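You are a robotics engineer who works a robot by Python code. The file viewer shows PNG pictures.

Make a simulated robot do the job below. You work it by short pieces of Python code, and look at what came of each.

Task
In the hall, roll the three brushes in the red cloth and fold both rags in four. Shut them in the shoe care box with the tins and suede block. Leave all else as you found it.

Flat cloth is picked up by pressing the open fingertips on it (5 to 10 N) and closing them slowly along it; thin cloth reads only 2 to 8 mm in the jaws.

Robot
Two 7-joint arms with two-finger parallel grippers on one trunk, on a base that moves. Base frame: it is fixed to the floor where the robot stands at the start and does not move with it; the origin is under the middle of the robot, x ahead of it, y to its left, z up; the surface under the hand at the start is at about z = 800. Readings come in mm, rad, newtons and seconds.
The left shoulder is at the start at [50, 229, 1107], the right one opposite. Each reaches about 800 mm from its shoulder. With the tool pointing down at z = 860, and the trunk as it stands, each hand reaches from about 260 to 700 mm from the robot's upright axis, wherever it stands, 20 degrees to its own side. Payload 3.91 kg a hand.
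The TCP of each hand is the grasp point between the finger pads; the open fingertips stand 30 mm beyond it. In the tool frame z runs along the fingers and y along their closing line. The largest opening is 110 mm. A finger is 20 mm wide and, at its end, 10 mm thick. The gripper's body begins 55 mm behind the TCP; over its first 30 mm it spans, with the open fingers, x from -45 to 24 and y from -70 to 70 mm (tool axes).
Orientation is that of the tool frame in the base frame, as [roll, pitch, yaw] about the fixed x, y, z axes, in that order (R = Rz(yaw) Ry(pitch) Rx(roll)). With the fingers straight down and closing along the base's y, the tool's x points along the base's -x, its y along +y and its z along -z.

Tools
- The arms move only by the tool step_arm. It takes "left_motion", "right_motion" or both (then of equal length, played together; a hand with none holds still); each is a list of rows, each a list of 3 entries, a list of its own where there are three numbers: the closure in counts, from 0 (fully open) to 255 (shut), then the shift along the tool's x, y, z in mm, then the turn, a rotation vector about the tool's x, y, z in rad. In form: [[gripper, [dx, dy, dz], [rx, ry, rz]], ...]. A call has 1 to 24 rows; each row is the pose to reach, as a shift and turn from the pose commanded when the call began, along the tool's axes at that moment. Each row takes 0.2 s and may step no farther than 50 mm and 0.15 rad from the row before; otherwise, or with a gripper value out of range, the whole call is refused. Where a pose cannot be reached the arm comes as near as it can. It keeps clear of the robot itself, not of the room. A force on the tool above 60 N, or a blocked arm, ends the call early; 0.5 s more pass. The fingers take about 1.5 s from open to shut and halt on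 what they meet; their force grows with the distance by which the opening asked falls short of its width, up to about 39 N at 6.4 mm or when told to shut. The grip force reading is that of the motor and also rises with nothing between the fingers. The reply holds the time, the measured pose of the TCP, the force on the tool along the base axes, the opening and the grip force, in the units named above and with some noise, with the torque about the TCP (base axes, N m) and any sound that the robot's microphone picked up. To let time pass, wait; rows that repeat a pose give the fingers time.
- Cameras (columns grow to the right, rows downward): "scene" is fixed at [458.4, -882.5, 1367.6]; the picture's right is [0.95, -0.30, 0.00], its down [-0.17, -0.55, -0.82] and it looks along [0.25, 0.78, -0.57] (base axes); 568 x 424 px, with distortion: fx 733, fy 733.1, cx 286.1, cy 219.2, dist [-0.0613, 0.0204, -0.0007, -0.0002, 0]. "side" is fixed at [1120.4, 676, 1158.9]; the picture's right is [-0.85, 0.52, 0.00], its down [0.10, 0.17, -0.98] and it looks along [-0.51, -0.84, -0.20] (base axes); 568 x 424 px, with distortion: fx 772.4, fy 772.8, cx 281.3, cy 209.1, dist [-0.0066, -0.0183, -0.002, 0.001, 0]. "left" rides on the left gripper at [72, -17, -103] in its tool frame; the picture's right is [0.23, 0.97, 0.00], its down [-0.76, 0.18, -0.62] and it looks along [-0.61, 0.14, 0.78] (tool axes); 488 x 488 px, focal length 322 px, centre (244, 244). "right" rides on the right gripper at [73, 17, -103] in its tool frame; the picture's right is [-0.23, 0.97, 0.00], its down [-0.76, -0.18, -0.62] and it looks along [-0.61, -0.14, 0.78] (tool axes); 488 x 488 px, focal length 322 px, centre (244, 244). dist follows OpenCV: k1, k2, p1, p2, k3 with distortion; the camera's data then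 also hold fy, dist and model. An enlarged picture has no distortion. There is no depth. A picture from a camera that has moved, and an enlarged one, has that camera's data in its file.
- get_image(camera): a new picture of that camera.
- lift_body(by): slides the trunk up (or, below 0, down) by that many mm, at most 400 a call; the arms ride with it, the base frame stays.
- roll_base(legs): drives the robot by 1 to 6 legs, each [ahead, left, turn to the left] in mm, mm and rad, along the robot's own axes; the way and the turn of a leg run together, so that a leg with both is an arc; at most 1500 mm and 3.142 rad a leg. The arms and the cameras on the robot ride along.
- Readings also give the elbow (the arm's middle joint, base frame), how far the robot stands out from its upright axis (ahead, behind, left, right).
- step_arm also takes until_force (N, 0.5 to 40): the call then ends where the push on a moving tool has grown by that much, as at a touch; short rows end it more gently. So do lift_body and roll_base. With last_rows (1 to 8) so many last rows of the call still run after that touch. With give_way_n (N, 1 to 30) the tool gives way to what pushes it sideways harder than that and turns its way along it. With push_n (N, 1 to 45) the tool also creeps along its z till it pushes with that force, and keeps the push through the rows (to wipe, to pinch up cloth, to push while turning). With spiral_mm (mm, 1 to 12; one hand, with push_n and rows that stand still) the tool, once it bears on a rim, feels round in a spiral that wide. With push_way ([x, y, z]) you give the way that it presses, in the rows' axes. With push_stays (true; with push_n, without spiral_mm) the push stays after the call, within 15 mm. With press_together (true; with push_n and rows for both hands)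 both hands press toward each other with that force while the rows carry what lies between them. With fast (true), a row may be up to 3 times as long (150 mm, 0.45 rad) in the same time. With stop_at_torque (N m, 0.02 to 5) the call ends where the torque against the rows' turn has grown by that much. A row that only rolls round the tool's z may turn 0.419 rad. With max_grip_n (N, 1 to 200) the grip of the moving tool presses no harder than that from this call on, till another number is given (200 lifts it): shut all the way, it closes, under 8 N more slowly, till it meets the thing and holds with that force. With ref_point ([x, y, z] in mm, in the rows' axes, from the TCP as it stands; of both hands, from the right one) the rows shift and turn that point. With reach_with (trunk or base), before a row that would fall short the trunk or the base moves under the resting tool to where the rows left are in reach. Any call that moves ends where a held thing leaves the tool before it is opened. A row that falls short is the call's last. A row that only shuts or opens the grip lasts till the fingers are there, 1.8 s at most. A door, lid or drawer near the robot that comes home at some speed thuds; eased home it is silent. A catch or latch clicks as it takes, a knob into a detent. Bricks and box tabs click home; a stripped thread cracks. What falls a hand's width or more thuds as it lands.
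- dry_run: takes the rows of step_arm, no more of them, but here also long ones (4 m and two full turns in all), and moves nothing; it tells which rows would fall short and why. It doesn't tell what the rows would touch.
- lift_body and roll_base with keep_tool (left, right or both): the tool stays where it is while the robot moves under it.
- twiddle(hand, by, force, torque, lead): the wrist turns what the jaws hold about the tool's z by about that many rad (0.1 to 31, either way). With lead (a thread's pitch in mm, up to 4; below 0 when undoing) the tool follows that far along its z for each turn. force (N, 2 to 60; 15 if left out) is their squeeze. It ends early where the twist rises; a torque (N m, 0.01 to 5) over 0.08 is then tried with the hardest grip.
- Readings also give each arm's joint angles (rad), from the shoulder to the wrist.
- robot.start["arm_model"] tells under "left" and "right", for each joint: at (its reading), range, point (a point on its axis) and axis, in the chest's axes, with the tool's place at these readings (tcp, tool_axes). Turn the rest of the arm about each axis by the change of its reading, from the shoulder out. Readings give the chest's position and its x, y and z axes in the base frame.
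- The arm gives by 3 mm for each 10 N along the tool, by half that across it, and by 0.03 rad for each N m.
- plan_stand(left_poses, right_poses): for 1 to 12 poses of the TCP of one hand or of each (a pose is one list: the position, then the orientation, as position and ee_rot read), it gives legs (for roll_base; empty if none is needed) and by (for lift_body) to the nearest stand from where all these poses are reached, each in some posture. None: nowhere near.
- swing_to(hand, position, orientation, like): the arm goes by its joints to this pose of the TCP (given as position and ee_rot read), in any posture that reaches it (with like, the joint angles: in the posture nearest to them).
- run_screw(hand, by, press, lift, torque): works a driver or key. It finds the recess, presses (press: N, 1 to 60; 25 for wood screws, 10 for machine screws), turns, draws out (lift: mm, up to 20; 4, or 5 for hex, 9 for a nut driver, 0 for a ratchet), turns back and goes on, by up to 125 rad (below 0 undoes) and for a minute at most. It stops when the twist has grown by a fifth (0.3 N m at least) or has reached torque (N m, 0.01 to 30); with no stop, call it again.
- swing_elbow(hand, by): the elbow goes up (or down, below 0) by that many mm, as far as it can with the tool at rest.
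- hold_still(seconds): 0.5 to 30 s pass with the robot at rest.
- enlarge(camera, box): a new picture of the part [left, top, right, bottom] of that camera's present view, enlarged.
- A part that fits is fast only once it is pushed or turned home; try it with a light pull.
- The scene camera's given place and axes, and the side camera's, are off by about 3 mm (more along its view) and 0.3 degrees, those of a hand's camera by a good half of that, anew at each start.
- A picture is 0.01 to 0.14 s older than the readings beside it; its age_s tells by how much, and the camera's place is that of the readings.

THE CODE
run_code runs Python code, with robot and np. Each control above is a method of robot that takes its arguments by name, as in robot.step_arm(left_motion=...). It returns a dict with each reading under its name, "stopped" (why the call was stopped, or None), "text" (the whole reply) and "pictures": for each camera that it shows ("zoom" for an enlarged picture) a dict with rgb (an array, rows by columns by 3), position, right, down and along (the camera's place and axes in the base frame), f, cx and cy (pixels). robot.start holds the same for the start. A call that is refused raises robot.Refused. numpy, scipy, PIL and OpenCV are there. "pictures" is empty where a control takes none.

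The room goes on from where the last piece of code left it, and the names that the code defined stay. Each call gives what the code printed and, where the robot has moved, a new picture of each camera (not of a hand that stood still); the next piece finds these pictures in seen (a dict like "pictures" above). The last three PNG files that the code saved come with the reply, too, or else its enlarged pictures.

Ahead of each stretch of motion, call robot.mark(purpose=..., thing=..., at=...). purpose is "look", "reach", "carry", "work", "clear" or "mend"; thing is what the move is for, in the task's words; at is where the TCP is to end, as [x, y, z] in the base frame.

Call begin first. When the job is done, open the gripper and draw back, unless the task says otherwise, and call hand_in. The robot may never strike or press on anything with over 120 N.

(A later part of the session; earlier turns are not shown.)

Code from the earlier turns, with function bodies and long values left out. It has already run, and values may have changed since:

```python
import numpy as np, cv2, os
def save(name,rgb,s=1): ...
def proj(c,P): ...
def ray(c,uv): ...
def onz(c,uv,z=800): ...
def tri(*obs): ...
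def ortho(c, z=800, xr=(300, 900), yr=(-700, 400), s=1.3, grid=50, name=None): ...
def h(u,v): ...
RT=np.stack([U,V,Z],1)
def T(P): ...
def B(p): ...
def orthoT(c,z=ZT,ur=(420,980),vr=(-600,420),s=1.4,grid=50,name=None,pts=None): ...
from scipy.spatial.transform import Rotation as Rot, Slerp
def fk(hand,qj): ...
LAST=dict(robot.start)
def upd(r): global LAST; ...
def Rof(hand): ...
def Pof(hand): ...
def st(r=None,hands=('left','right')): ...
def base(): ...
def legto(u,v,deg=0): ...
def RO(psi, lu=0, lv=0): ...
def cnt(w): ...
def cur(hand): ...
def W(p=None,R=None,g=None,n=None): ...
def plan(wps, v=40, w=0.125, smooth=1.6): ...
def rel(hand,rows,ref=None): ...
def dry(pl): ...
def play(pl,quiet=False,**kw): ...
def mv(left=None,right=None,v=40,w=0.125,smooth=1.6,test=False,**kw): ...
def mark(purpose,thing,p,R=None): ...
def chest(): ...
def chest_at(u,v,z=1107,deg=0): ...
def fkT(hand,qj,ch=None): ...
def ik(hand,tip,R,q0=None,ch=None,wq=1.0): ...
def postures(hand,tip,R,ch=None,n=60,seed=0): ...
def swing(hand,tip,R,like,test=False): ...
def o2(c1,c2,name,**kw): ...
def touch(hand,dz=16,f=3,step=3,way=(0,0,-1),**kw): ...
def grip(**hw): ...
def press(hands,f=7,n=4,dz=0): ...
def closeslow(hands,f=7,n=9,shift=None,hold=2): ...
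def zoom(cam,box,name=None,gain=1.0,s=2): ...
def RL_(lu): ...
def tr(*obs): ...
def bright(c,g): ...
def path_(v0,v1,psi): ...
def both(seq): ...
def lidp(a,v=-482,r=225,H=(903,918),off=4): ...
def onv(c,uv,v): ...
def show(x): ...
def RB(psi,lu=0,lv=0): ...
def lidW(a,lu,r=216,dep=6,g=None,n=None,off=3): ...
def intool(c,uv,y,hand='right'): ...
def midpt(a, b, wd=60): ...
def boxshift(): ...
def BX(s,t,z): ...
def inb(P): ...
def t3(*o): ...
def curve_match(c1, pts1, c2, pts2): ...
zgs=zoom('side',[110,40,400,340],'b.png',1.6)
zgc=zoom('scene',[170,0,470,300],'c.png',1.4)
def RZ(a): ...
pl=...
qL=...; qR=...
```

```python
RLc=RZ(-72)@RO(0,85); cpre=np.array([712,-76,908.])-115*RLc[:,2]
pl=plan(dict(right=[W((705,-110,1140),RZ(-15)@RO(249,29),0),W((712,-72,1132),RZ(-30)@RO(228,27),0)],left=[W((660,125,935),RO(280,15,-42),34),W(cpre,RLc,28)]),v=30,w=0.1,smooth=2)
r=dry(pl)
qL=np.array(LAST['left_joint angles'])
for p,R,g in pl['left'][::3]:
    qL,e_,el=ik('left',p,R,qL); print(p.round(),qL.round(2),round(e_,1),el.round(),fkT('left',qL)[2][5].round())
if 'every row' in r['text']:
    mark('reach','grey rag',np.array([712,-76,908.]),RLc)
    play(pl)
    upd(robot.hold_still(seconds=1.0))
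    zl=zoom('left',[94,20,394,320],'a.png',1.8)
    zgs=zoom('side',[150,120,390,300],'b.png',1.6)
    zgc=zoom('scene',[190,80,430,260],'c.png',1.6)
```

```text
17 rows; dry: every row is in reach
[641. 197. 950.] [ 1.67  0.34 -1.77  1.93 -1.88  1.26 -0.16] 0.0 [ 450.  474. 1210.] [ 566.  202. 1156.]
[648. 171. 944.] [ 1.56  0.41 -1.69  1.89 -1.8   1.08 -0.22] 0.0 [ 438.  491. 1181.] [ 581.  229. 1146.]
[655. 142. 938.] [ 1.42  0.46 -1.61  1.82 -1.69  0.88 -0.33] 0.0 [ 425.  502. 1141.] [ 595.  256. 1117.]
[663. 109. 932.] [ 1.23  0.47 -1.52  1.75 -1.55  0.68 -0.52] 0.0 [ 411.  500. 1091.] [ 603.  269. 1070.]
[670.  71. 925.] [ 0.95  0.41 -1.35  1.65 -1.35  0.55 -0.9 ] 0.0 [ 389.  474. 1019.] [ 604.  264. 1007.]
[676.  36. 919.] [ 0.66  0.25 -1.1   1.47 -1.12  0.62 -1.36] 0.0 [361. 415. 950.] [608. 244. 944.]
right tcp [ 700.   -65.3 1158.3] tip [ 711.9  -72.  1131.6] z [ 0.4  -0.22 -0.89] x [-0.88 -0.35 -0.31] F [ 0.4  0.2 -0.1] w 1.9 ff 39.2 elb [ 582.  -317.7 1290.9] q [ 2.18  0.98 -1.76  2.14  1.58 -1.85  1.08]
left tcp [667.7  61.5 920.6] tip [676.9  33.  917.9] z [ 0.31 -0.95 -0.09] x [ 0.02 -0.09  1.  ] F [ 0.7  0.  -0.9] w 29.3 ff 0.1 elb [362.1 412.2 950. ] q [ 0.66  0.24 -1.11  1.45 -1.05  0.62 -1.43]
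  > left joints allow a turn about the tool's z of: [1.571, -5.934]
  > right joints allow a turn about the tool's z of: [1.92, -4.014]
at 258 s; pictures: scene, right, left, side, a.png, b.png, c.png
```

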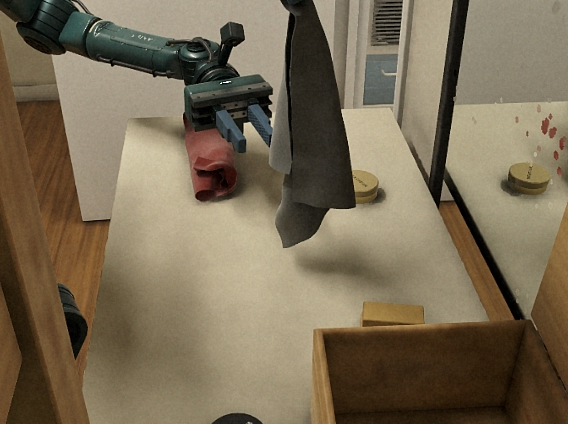

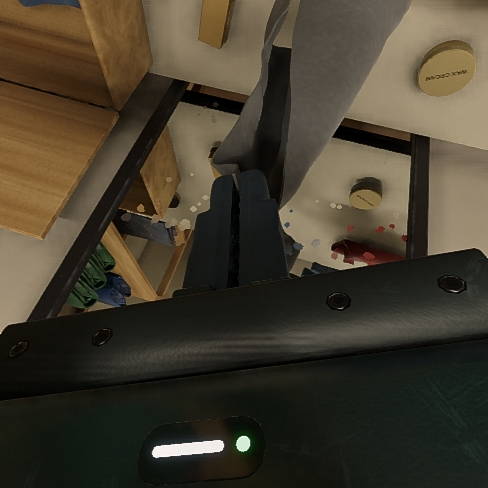

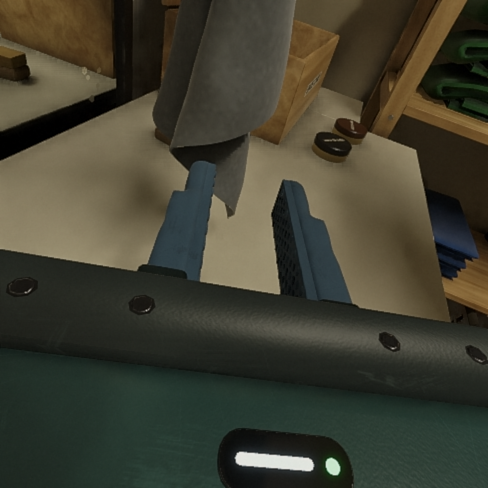

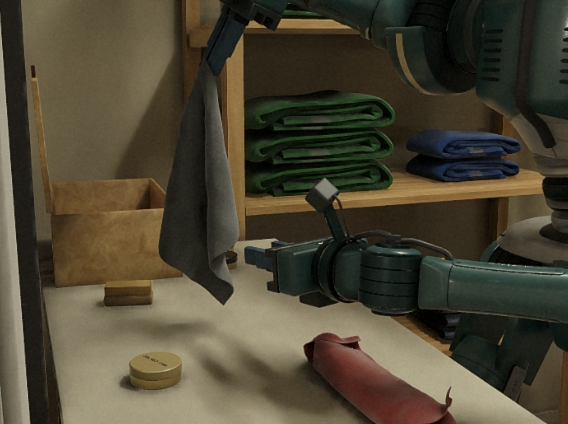

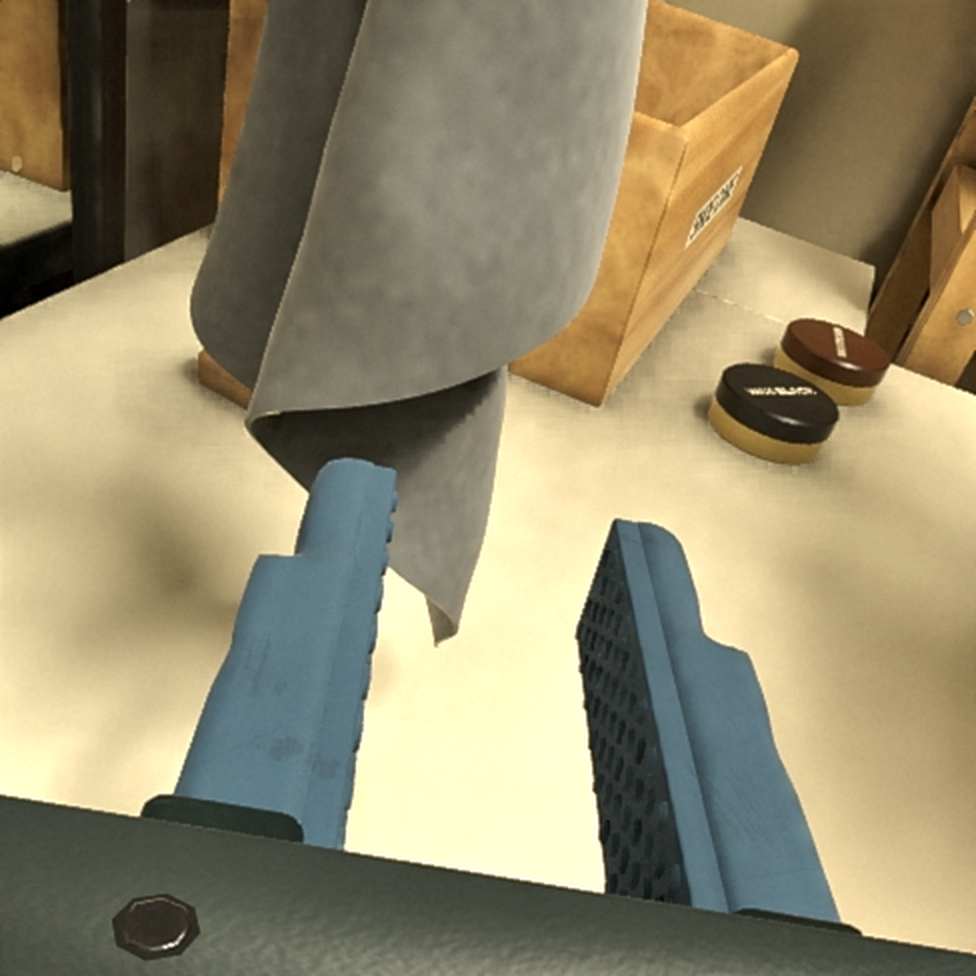

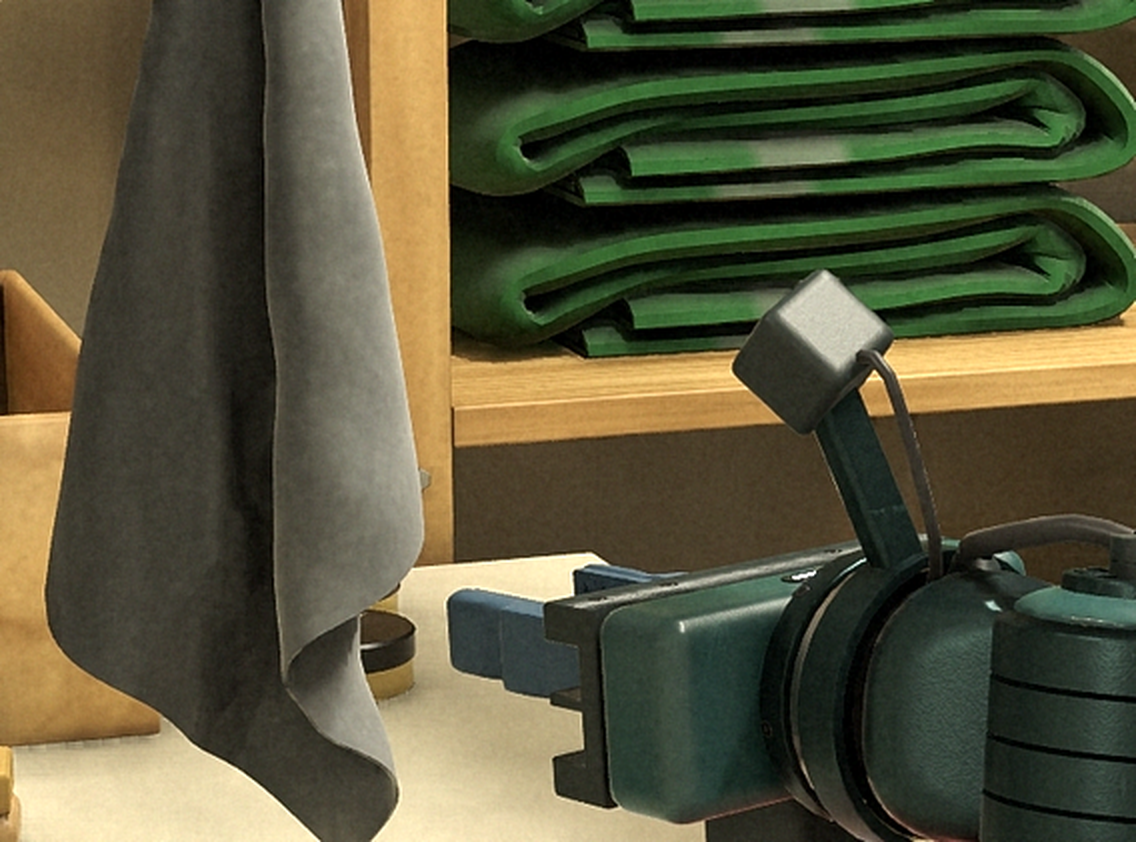

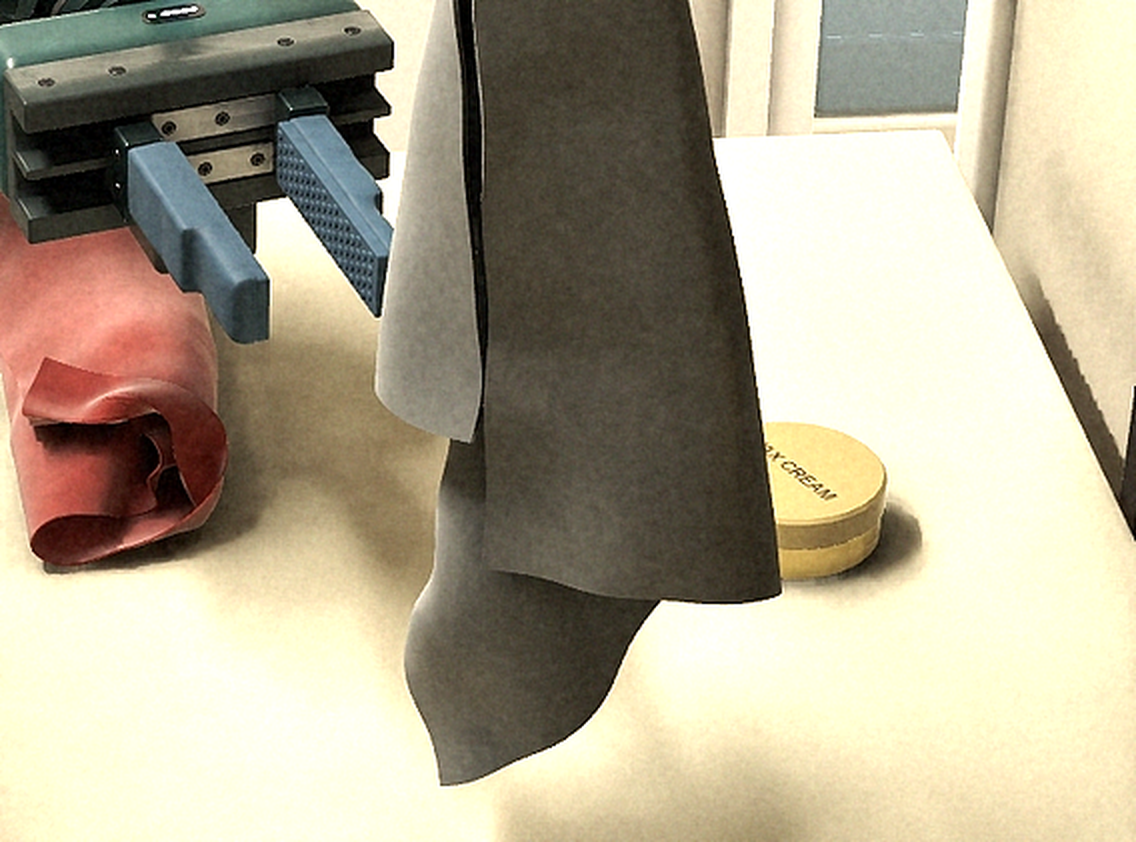

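```python
zgc=zoom('scene',[240,0,400,260],'c.png',1.8)
zh=zoom('right',[180,0,420,240],'a.png',2.0)
zgc2=zoom('scene',[190,80,430,260])
pA=cur('right')[0]
for nm,uv in (('B',(472,441)),('C',(485,570))):
    o=T(zgc2['position']); d=RT.T@ray(zgc2,h(*uv))
    for s_ in np.arange(760,880,15):
        P=o+d*s_; print(nm,P.round(),round(np.linalg.norm(P-pA)),proj(seen['right'],B(P)).round(),(2*proj(zl,B(P))).round())
print('D',t3((zgc2,h(441,785)),(zl,h(437,645))))
print('fold',t3((zgs,h(285,680)),(zl,h(248,422))))
```

```text
B [ 700. -124.  970.] 170 [232. -19.] [666. -15.]
B [ 701. -111.  962.] 174 [253. -19.] [637.  30.]
B [702. -98. 955.] 179 [273. -19.] [606.  77.]
B [704. -85. 947.] 185 [292. -19.] [575. 125.]
B [705. -73. 939.] 193 [311. -18.] [543. 176.]
B [707. -60. 931.] 201 [329. -18.] [509. 228.]
B [708. -47. 923.] 210 [347. -18.] [474. 282.]
B [709. -35. 915.] 219 [364. -18.] [438. 338.]
C [ 701. -139.  946.] 198 [220. -36.] [640.  92.]
C [ 703. -127.  938.] 202 [240. -36.] [613. 136.]
C [ 704. -114.  930.] 207 [259. -36.] [586. 181.]
C [ 705. -102.  921.] 213 [277. -36.] [558. 228.]
C [707. -90. 913.] 219 [295. -36.] [529. 275.]
C [708. -77. 905.] 227 [312. -36.] [499. 324.]
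C [709. -65. 896.] 235 [328. -36.] [468. 374.]
C [711. -52. 888.] 244 [344. -36.] [437. 426.]
D (array([699.2, -57.4, 824.4]), array([0.4, 0.4]))
fold (array([731.9,  -1.4, 903.3]), array([0.5, 0.5]))
at 258 s; pictures: c.png, a.png
```

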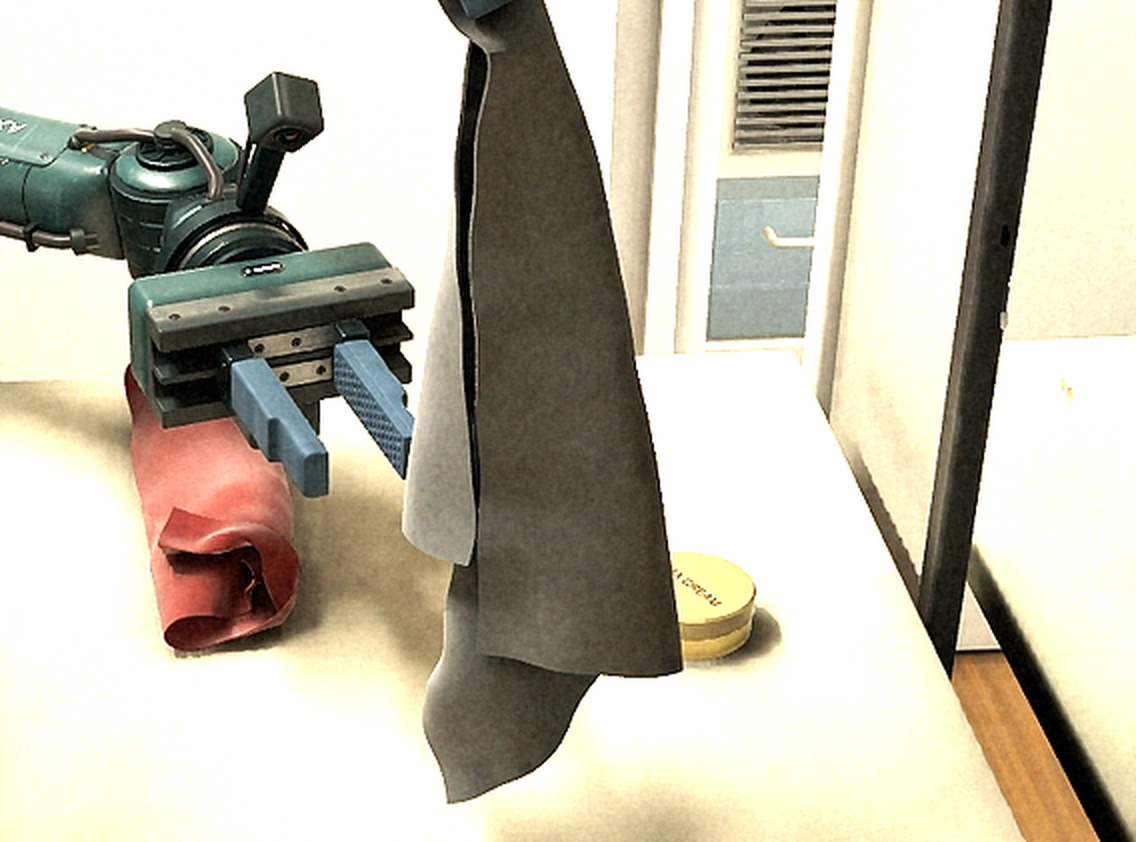

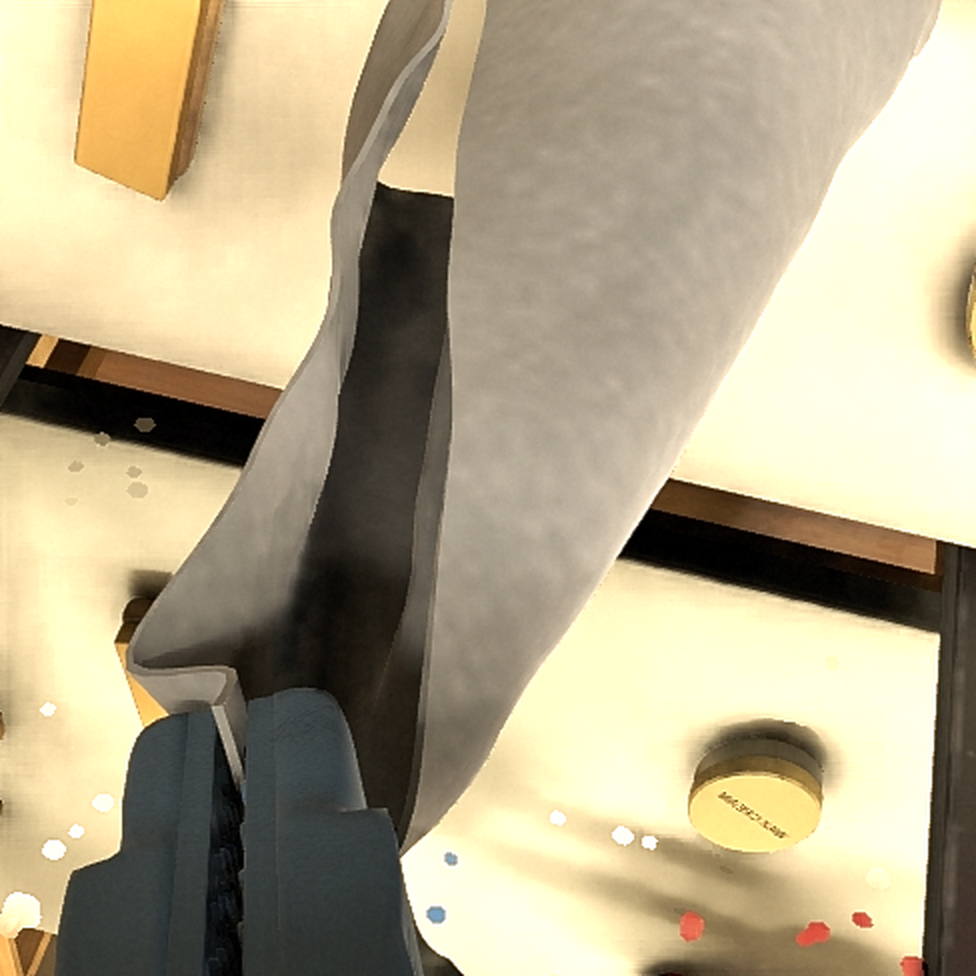

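```python
RLc=RZ(-62)@RO(0,85); cpre=np.array([697,-82,920.])-70*RLc[:,2]
pl=plan(dict(right=[W((712,-72,1132),RZ(-66)@RO(228,27),0)],left=[W(cpre,RLc,34)]),v=15,w=0.08,smooth=2)
r=dry(pl)
if 'every row' in r['text']:
    play(pl)
    upd(robot.hold_still(seconds=1.0))
    zl=zoom('left',[94,0,394,300],'a.png',1.8)
    zgs=zoom('side',[130,170,330,320],'b.png',1.6)
    zgc=zoom('scene',[200,90,400,260],'c.png',1.6)
```

```text
10 rows; dry: every row is in reach
right tcp [ 706.4  -58.6 1159.3] tip [ 712.1  -71.2 1132.6] z [ 0.19 -0.42 -0.89] x [-0.92  0.24 -0.31] F [ 0.4  0.5 -0.2] w 1.9 ff 39.4 elb [ 582.2 -265.8 1349.9] q [ 2.37  0.75 -2.09  1.92  1.82 -1.84  1.62]
left tcp [650.5   5.9 929.2] tip [664.5 -20.5 926.6] z [ 0.47 -0.88 -0.09] x [ 0.05 -0.07  1.  ] F [ 0.5  0.2 -0.9] w 32.4 ff 0.1 elb [383.4 413.7 967.9] q [ 0.77  0.23 -1.41  1.6  -1.28  0.12 -1.07]
  > left joints allow a turn about the tool's z of: [2.094, -6.283]
  > right joints allow a turn about the tool's z of: [1.396, -4.538]
at 262 s; pictures: scene, right, left, side, a.png, b.png, c.png
```

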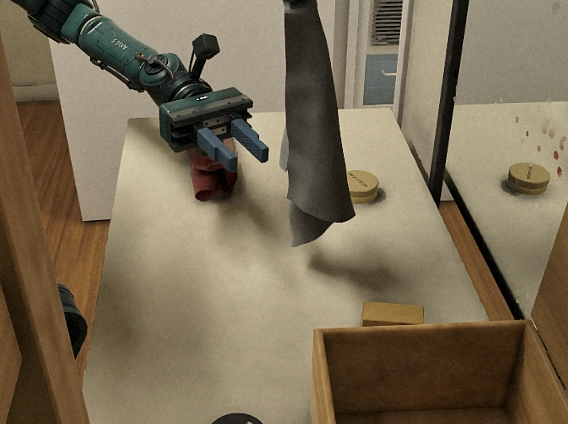

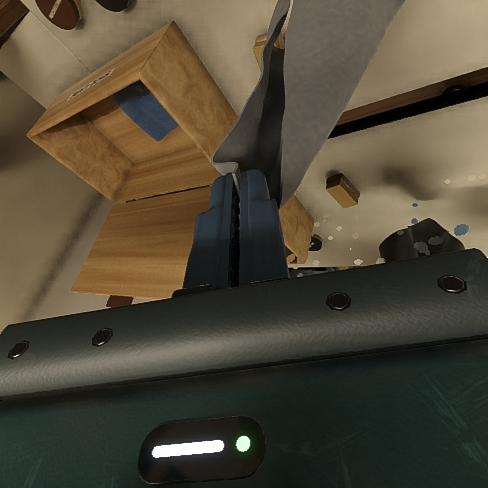

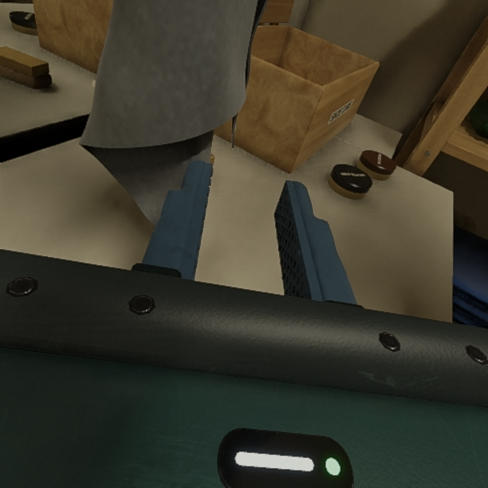

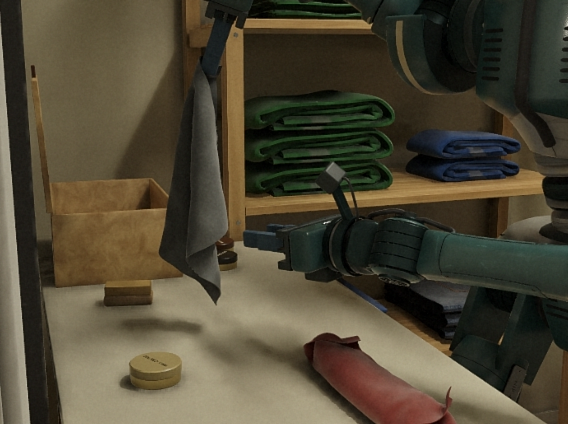

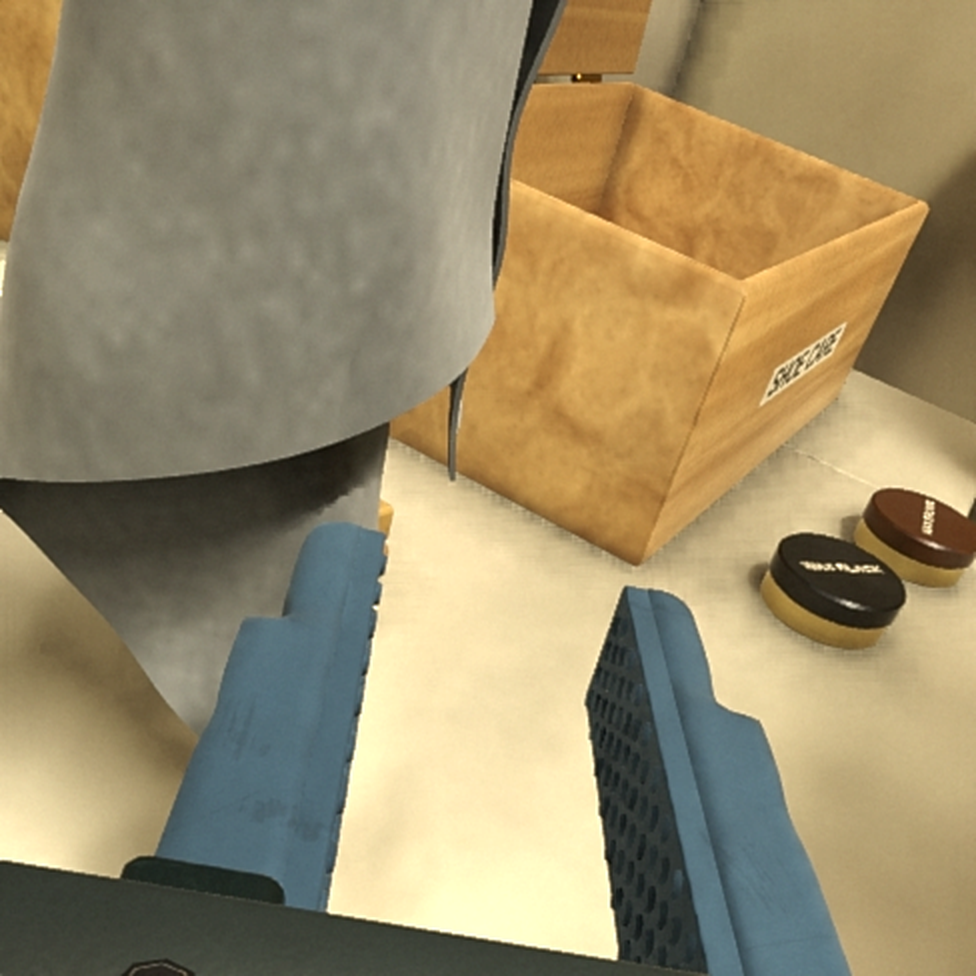

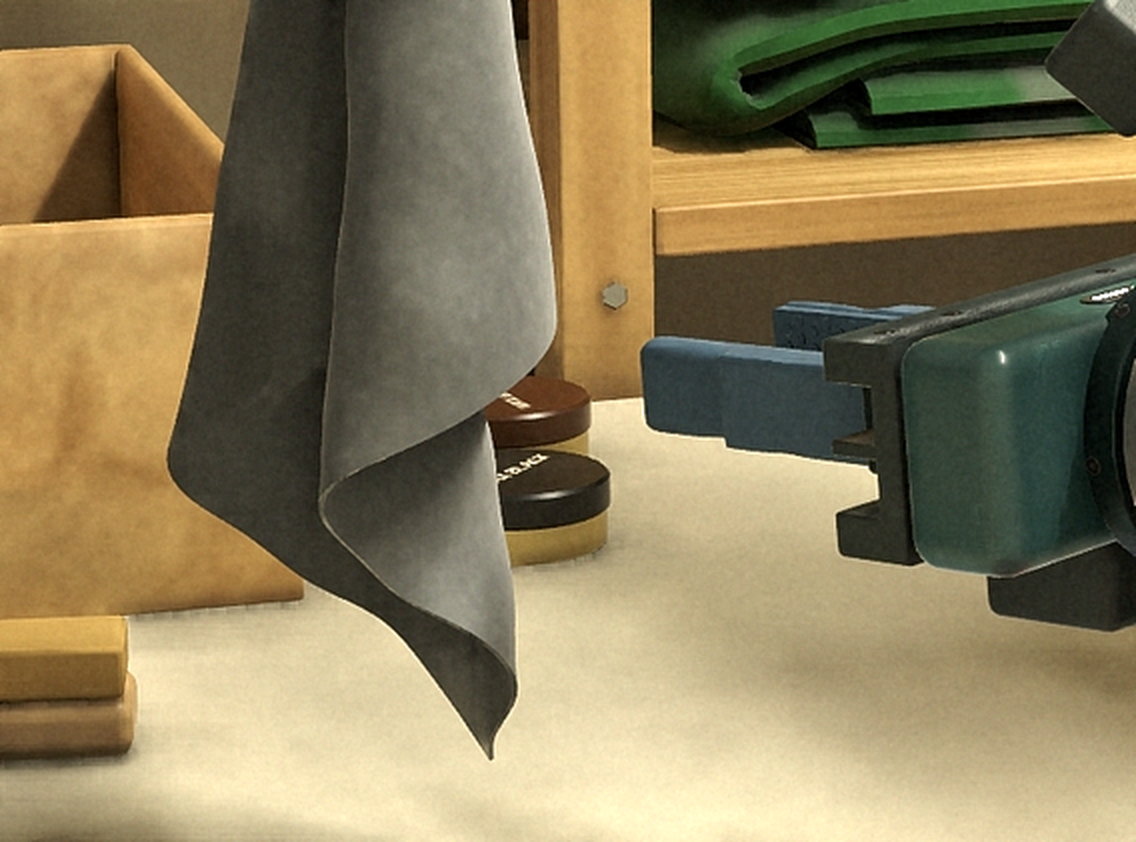

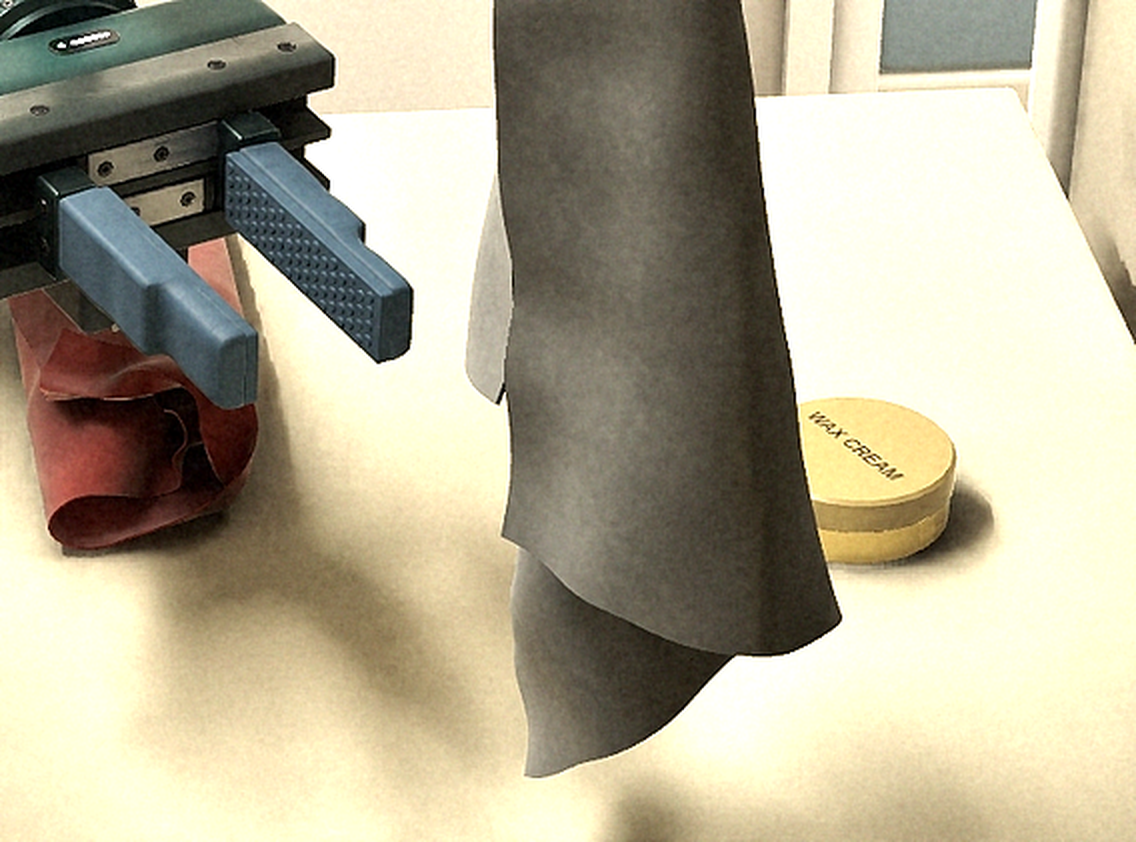

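```python
Cc,e_=t3((zl,h(452,480)),(zgc,h(502,537))); print(Cc,e_,np.linalg.norm(Cc-cur('right')[0]))
p,R=cur('left'); print('in tool',(R.T@(Cc-p)).round(1),'cam',T(zl['position']), 'az',np.degrees(np.arctan2(*(Cc-T(zl['position']))[[1,0]])))
for x in curve_match(zl,[(455,420),(460,380),(503,250),(512,140)],zgc,[(502,537),(510,480),(506,400),(513,290),(500,190),(494,80),(494,0)]): print(x)
print('B bulge',t3((zl,h(493,325)),(zgc,h(467,372))), t3((zl,h(493,325)),(zgs,h(555,345))))
zl2=zoom('left',[94,0,394,300]); zgc2=zoom('scene',[200,90,400,260])
print(np.abs(zl2['rgb'].astype(int)-zl['rgb']).mean())
```

```text
[701.  -80.  911.5] [0.2 0.2] 221.67586739295157
in tool [-8.7 -4.8 70.7] cam [ 619.8   99.5 1010. ] az -65.65954094902959
(array([702.7, -79.4, 923.5]), np.float64(0.1))
(array([702.9, -78.2, 931.7]), np.float64(0.0))
(array([702.2, -82.3, 954.5]), np.float64(0.1))
(array([703.4, -78.8, 971.6]), np.float64(0.0))
B bulge (array([694.3, -66.9, 947.9]), array([0.3, 0.3])) (array([693. , -65.8, 938.6]), array([9.2, 9.2]))
2.292048788408134
at 262 s; pictures: 394_zoom.png, 395_zoom.png
```

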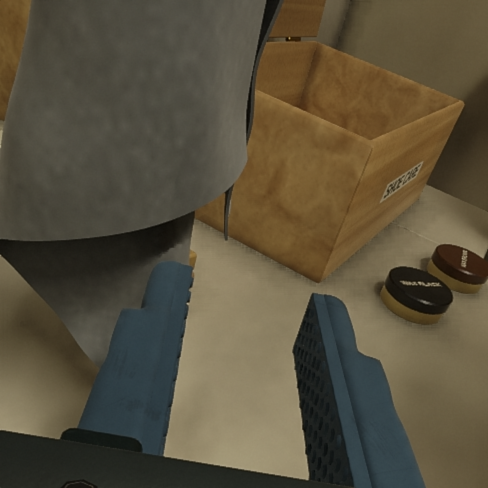

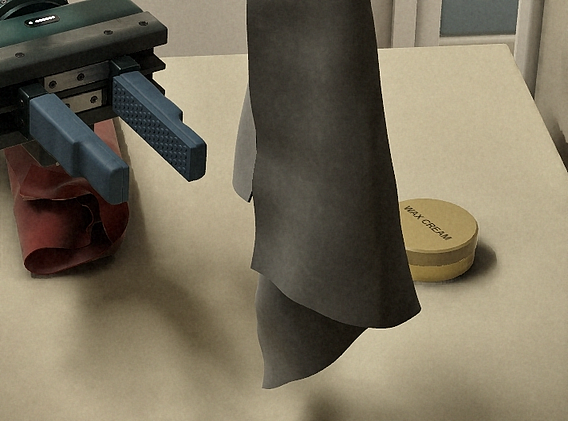

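```python
for x in curve_match(zl,[(10,480),(130,478),(250,466),(350,440),(420,405),(470,365),(493,325)],zgs,[(322,497),(360,468),(420,442),(480,412),(520,382),(548,352),(556,330)]): print(x,(R.T@(x[0]-p)).round(),(2*proj(zgc,B(x[0]))).round())
print('D',t3((zgc,h(526,776)),(zgs,h(492,759))))
for x in curve_match(zl,[(385,430),(380,500)],zgs,[(485,410),(497,480),(512,570),(517,690)]): print('D side',x,(R.T@(x[0]-p)).round())
```

```text
(array([756.2, -20.3, 908.1]), np.float64(1.8)) [-14. -82.  44.] [702. 402.]
(array([751.3, -44.3, 902.1]), np.float64(1.3)) [-18. -66.  63.] [695. 477.]
(array([743. , -71. , 898.2]), np.float64(0.0)) [-21. -46.  83.] [676. 554.]
(array([701.8, -40. , 931.7]), np.float64(0.0)) [  9. -24.  34.] [487. 371.]
(array([695.3, -48.9, 937.4]), np.float64(0.5)) [ 15. -14.  38.] [463. 371.]
(array([693.1, -60.5, 938.2]), np.float64(4.1)) [16. -7. 48.] [458. 395.]
(array([692.6, -64.8, 940.7]), np.float64(7.5)) [19. -4. 51.] [457. 395.]
D (array([708.5, -63.5, 830.1]), array([0.2, 0.2]))
D side (array([709.4, -65.7, 918.6]), np.float64(3.6)) [ -2. -19.  61.]
D side (array([707.4, -64.1, 909.5]), np.float64(0.0)) [-12. -18.  60.]
at 262 s; pictures: none, as the robot has not moved
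```

```python
p,R=cur('left'); tgt=p+R@np.array([0.5,1.0,89.])
mark('reach','grey rag',tgt,R)
mv(left=[W(p+R@np.array([0,1.0,45.]),R,24),W(tgt,R,24)],v=14,smooth=1.2)
zl=zoom('left',[144,80,344,280],'a.png',2.2)
zgc=zoom('scene',[240,140,360,230],'c.png',1.8)
```

```text
left tcp [690.5 -73.6 922.2] tip [ 704.6 -100.   919.6] z [ 0.47 -0.88 -0.09] x [ 0.05 -0.07  1.  ] F [ 0.7 -0.1 -0.8] w 24.5 ff 0.0 elb [407.8 322.7 958.9] q [ 0.72 -0.08 -1.34  1.27 -1.28  0.18 -1.18]
  > left joints allow a turn about the tool's z of: [1.92, -6.283]
at 264 s; pictures: scene, left, side, a.png, c.png
```

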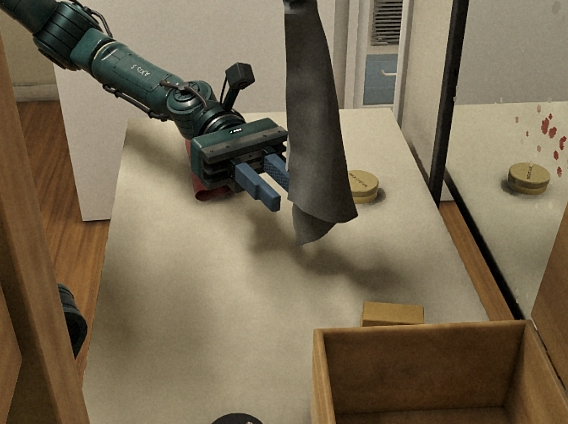

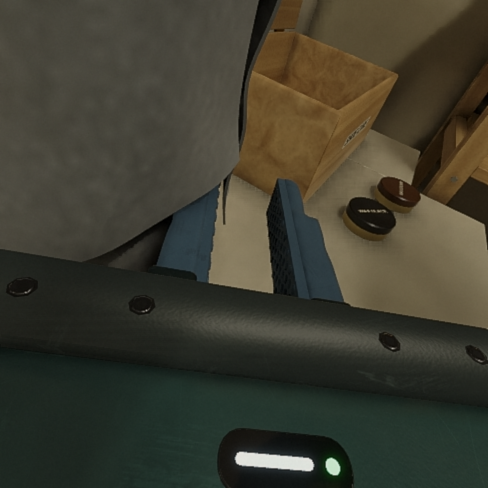

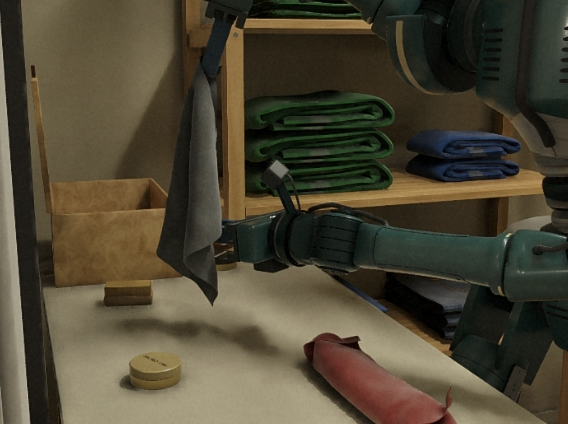

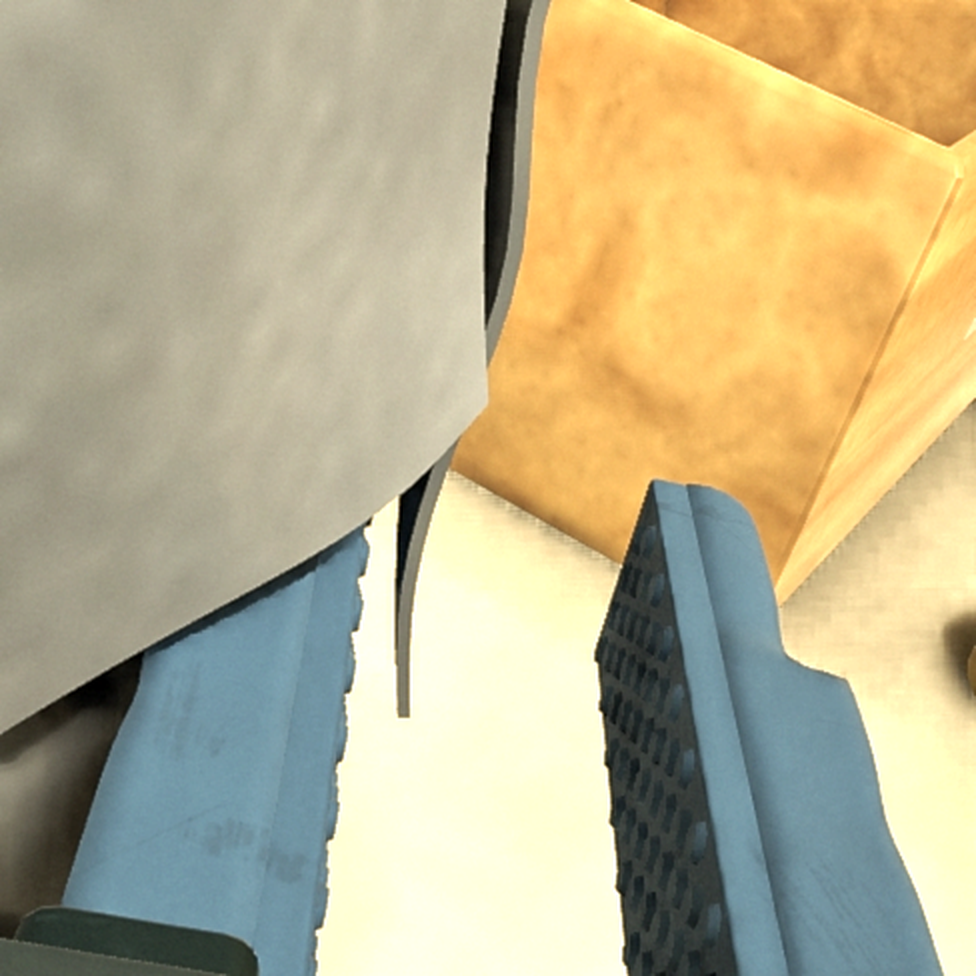

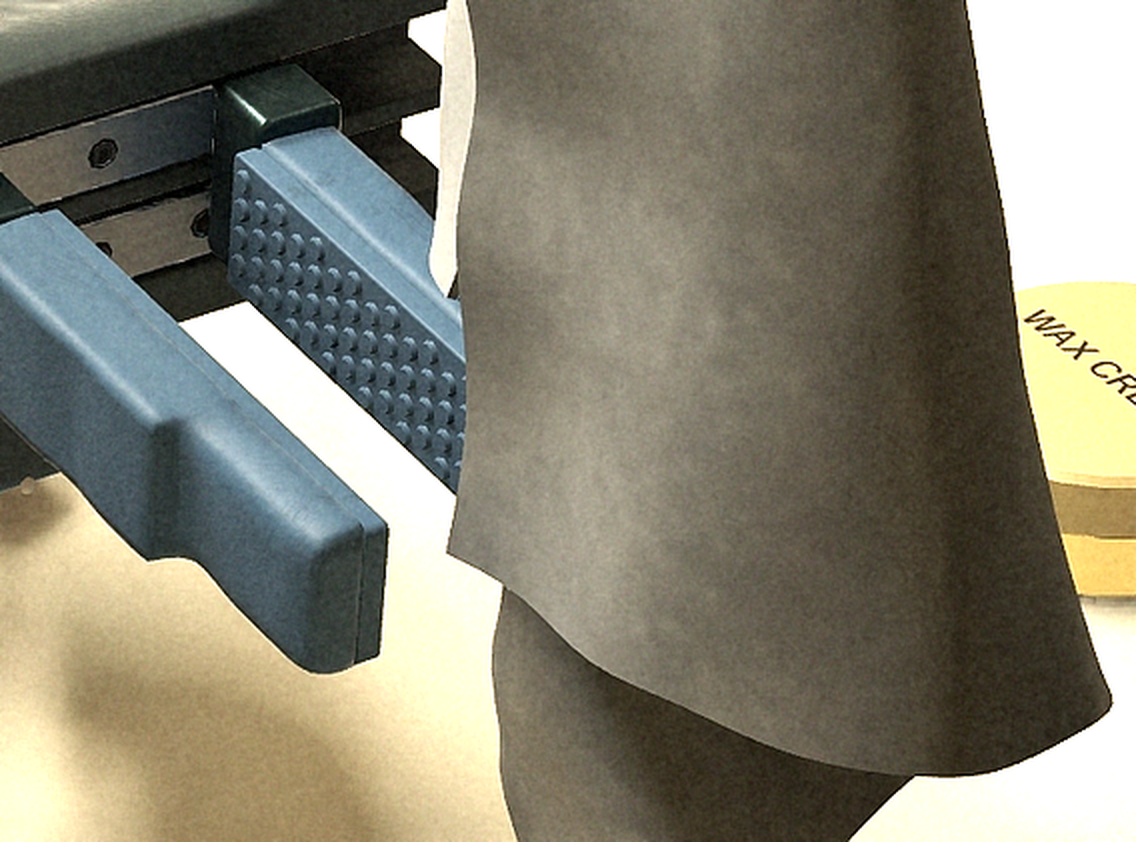

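```python
r=grip(left=0,max_grip_n=200)
def mindist(pl):
    qs={hd:np.array(LAST[hd+'_joint angles']) for hd in pl}; n=len(pl['left'])
    for i in range(0,n,2):
        S={};info=[]
        for hd in pl:
            p,R,g=pl[hd][i]; qs[hd],e_,el=ik(hd,p,R,qs[hd]); wr=fkT(hd,qs[hd])[2][5]
            S[hd]=[(p-100*R[:,2]+45*R[:,1],32),(p-100*R[:,2]-45*R[:,1],32),(p-110*R[:,2]-25*R[:,0],28),(p-145*R[:,2]+82*R[:,0],30),(p-150*R[:,2],48),(wr,58),((wr+el)/2,50),(el,65)]
            info+= [hd[0],p.round(),round(e_,1),qs[hd].round(1),el.round()]
        d=min(np.linalg.norm(a-b)-ra-rb for a,ra in S['left'] for b,rb in S['right'])
        print(i,'gap',round(d),'sep',round(np.linalg.norm(pl['left'][i][0]-pl['right'][i][0])),*info)
pl=plan(dict(right=[W((690,-125,1105),RO(140,6,2),0),W((655,-150,1075),RO(110,2,30),0),W((615,-150,1052),RO(90,0,55),0)],
             left=[W((665,-45,930),RZ(-68)@RO(0,62),0),W((635,15,975),RZ(-80)@RO(0,32),0),W((615,50,1046),RO(270,0,-6),0)]),v=25,w=0.1,smooth=2)
mindist(pl); dry(pl)
```

```text
left tcp [690.6 -73.5 922.3] tip [704.8 -99.8 919.7] z [ 0.47 -0.88 -0.09] x [ 0.05 -0.07  1.  ] F [ 0.7 -0.1 -0.9] w 1.9 ff 38.7 elb [407.8 322.7 958.9] q [ 0.73 -0.08 -1.34  1.28 -1.28  0.18 -1.18]
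  > left joints allow a turn about the tool's z of: [1.92, -6.283]
0 gap 141 sep 213 r [ 711.  -73. 1132.] 0.0 [ 2.4  0.8 -2.1  1.9  1.8 -1.8  1.6] [ 581. -272. 1347.] l [703. -98. 920.] 0.0 [ 0.8 -0.1 -1.4  1.3 -1.3  0.1 -1.1] [417. 332. 969.]
2 gap 135 sep 202 r [ 705.  -88. 1124.] 0.0 [ 2.4  0.9 -2.1  2.   1.8 -1.8  1.7] [ 569. -306. 1330.] l [693. -83. 923.] 0.0 [ 0.7 -0.  -1.3  1.4 -1.9  0.3 -0.6] [408. 343. 962.]
4 gap 135 sep 194 r [ 699. -104. 1116.] 0.0 [ 2.4  1.1 -2.1  2.   1.9 -1.7  1.7] [ 551. -345. 1304.] l [680. -66. 926.] 0.0 [ 0.8  0.  -1.3  1.5 -2.   0.5 -0.4] [411. 360. 970.]
6 gap 141 sep 193 r [ 692. -120. 1107.] 0.0 [ 2.4  1.2 -2.1  2.1  1.9 -1.7  1.8] [ 527. -379. 1271.] l [668. -49. 930.] 0.0 [ 0.9  0.1 -1.3  1.6 -2.   0.7 -0.3] [421. 376. 986.]
8 gap 141 sep 189 r [ 683. -130. 1099.] 0.0 [ 2.5  1.4 -2.1  2.1  1.9 -1.7  1.9] [ 507. -401. 1241.] l [659. -33. 939.] 0.0 [ 0.9  0.1 -1.3  1.6 -2.   0.8 -0.2] [ 435.  387. 1009.]
10 gap 138 sep 186 r [ 674. -136. 1091.] 0.0 [ 2.5  1.5 -2.1  2.1  1.9 -1.6  1.9] [ 487. -416. 1212.] l [651. -18. 951.] 0.0 [ 1.   0.1 -1.3  1.7 -1.9  1.  -0.2] [ 451.  392. 1036.]
12 gap 138 sep 187 r [ 665. -143. 1083.] 0.0 [ 2.5  1.6 -2.1  2.1  2.  -1.6  2. ] [ 463. -427. 1180.] l [643.  -2. 962.] 0.0 [ 1.1  0.1 -1.3  1.6 -1.8  1.1 -0.2] [ 465.  392. 1062.]
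14 gap 140 sep 192 r [ 655. -149. 1076.] 0.0 [ 2.5  1.8 -2.1  2.1  2.  -1.6  2.1] [ 437. -434. 1148.] l [636.  13. 976.] 0.0 [ 1.2  0.  -1.3  1.6 -1.8  1.3 -0.2] [ 478.  388. 1089.]
16 gap 137 sep 190 r [ 642. -150. 1068.] 0.0 [ 2.4  1.9 -2.1  2.1  2.1 -1.6  2.1] [ 411. -435. 1118.] l [629.  26. 998.] 0.0 [ 1.3 -0.  -1.3  1.6 -1.7  1.4 -0.3] [ 491.  376. 1123.]
18 gap 138 sep 192 r [ 629. -150. 1060.] 0.0 [ 2.4  2.  -2.1  2.1  2.1 -1.5  2.1] [ 383. -431. 1091.] l [ 622.   38. 1022.] 0.0 [ 1.5 -0.1 -1.3  1.5 -1.6  1.6 -0.3] [ 500.  360. 1156.]
20 gap 144 sep 199 r [ 617. -150. 1053.] 0.0 [ 2.4  2.1 -2.1  2.1  2.2 -1.5  2.1] [ 357. -425. 1068.] l [ 616.   48. 1043.] 0.0 [ 1.5 -0.1 -1.3  1.5 -1.6  1.7 -0.3] [ 504.  344. 1183.]
22 rows; dry: every row is in reach
at 266 s; pictures: scene, left, side
```

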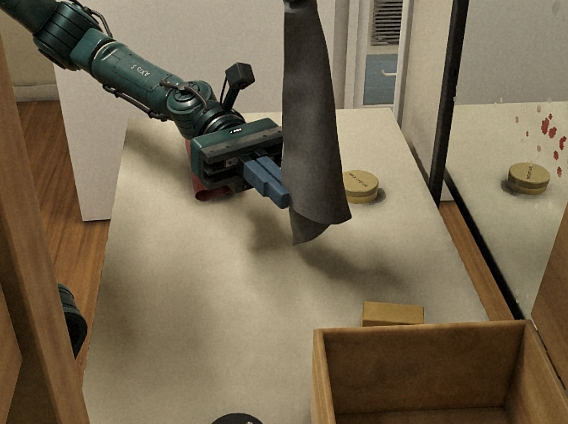

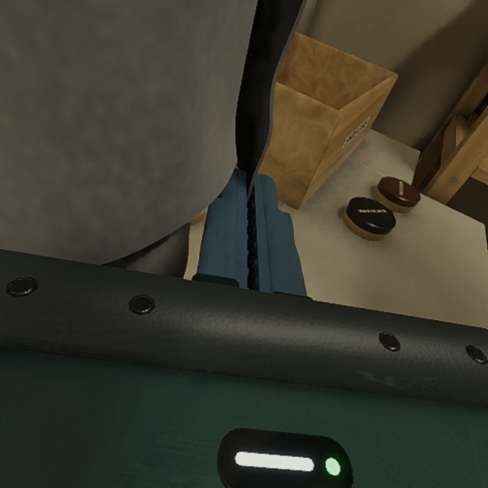

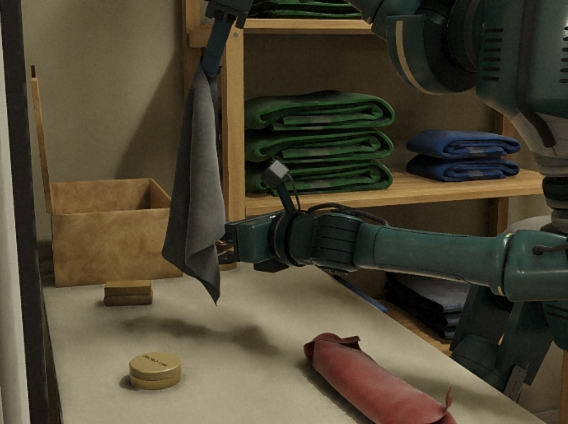

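```python
pl=plan(dict(right=[W((690,-125,1128),RO(142,10,0),0),W((655,-150,1102),RO(110,4,30),0),W((615,-150,1058),RO(90,0,55),0)],
             left=[W((668,-45,955),RZ(-68)@RO(0,62),0),W((635,18,1005),RZ(-80)@RO(0,32),0),W((615,52,1052),RO(270,0,-6),0)]),v=25,w=0.1,smooth=2)
r=dry(pl)
if 'every row' in r['text']:
    mark('work','grey rag',(615,52,1052),RO(270,0,-6))
    play(pl)
    upd(robot.hold_still(seconds=0.8))
    zgs=zoom('side',[170,80,470,340],'b.png',1.6)
    zgc=zoom('scene',[110,20,370,300],'c.png',1.5)
```

```text
22 rows; dry: every row is in reach
right tcp [ 614.8 -175.1 1075.8] tip [ 614.8 -150.6 1058.5] z [-0.    0.82 -0.58] x [0.01 0.58 0.82] F [ 0.1  0.3 -0.2] w 1.9 ff 39.5 elb [ 358.3 -420.7 1057.9] q [ 2.46  2.15 -2.1   2.15  2.17 -1.53  2.18]
left tcp [ 615.    55.6 1081.4] tip [ 615.1   52.6 1051.6] z [ 0.01 -0.1  -0.99] x [-0.   -0.99  0.1 ] F [-0.2 -0.2  0.1] w 1.9 ff 38.8 elb [ 439.5  293.7 1380. ] q [ 2.31 -0.21 -2.07  1.48 -0.63  1.06 -0.66]
  > left joints allow a turn about the tool's z of: [2.618, -1.396]
  > right joints allow a turn about the tool's z of: [0.873, -5.236]
at 274 s; pictures: scene, right, left, side, b.png, c.png
```

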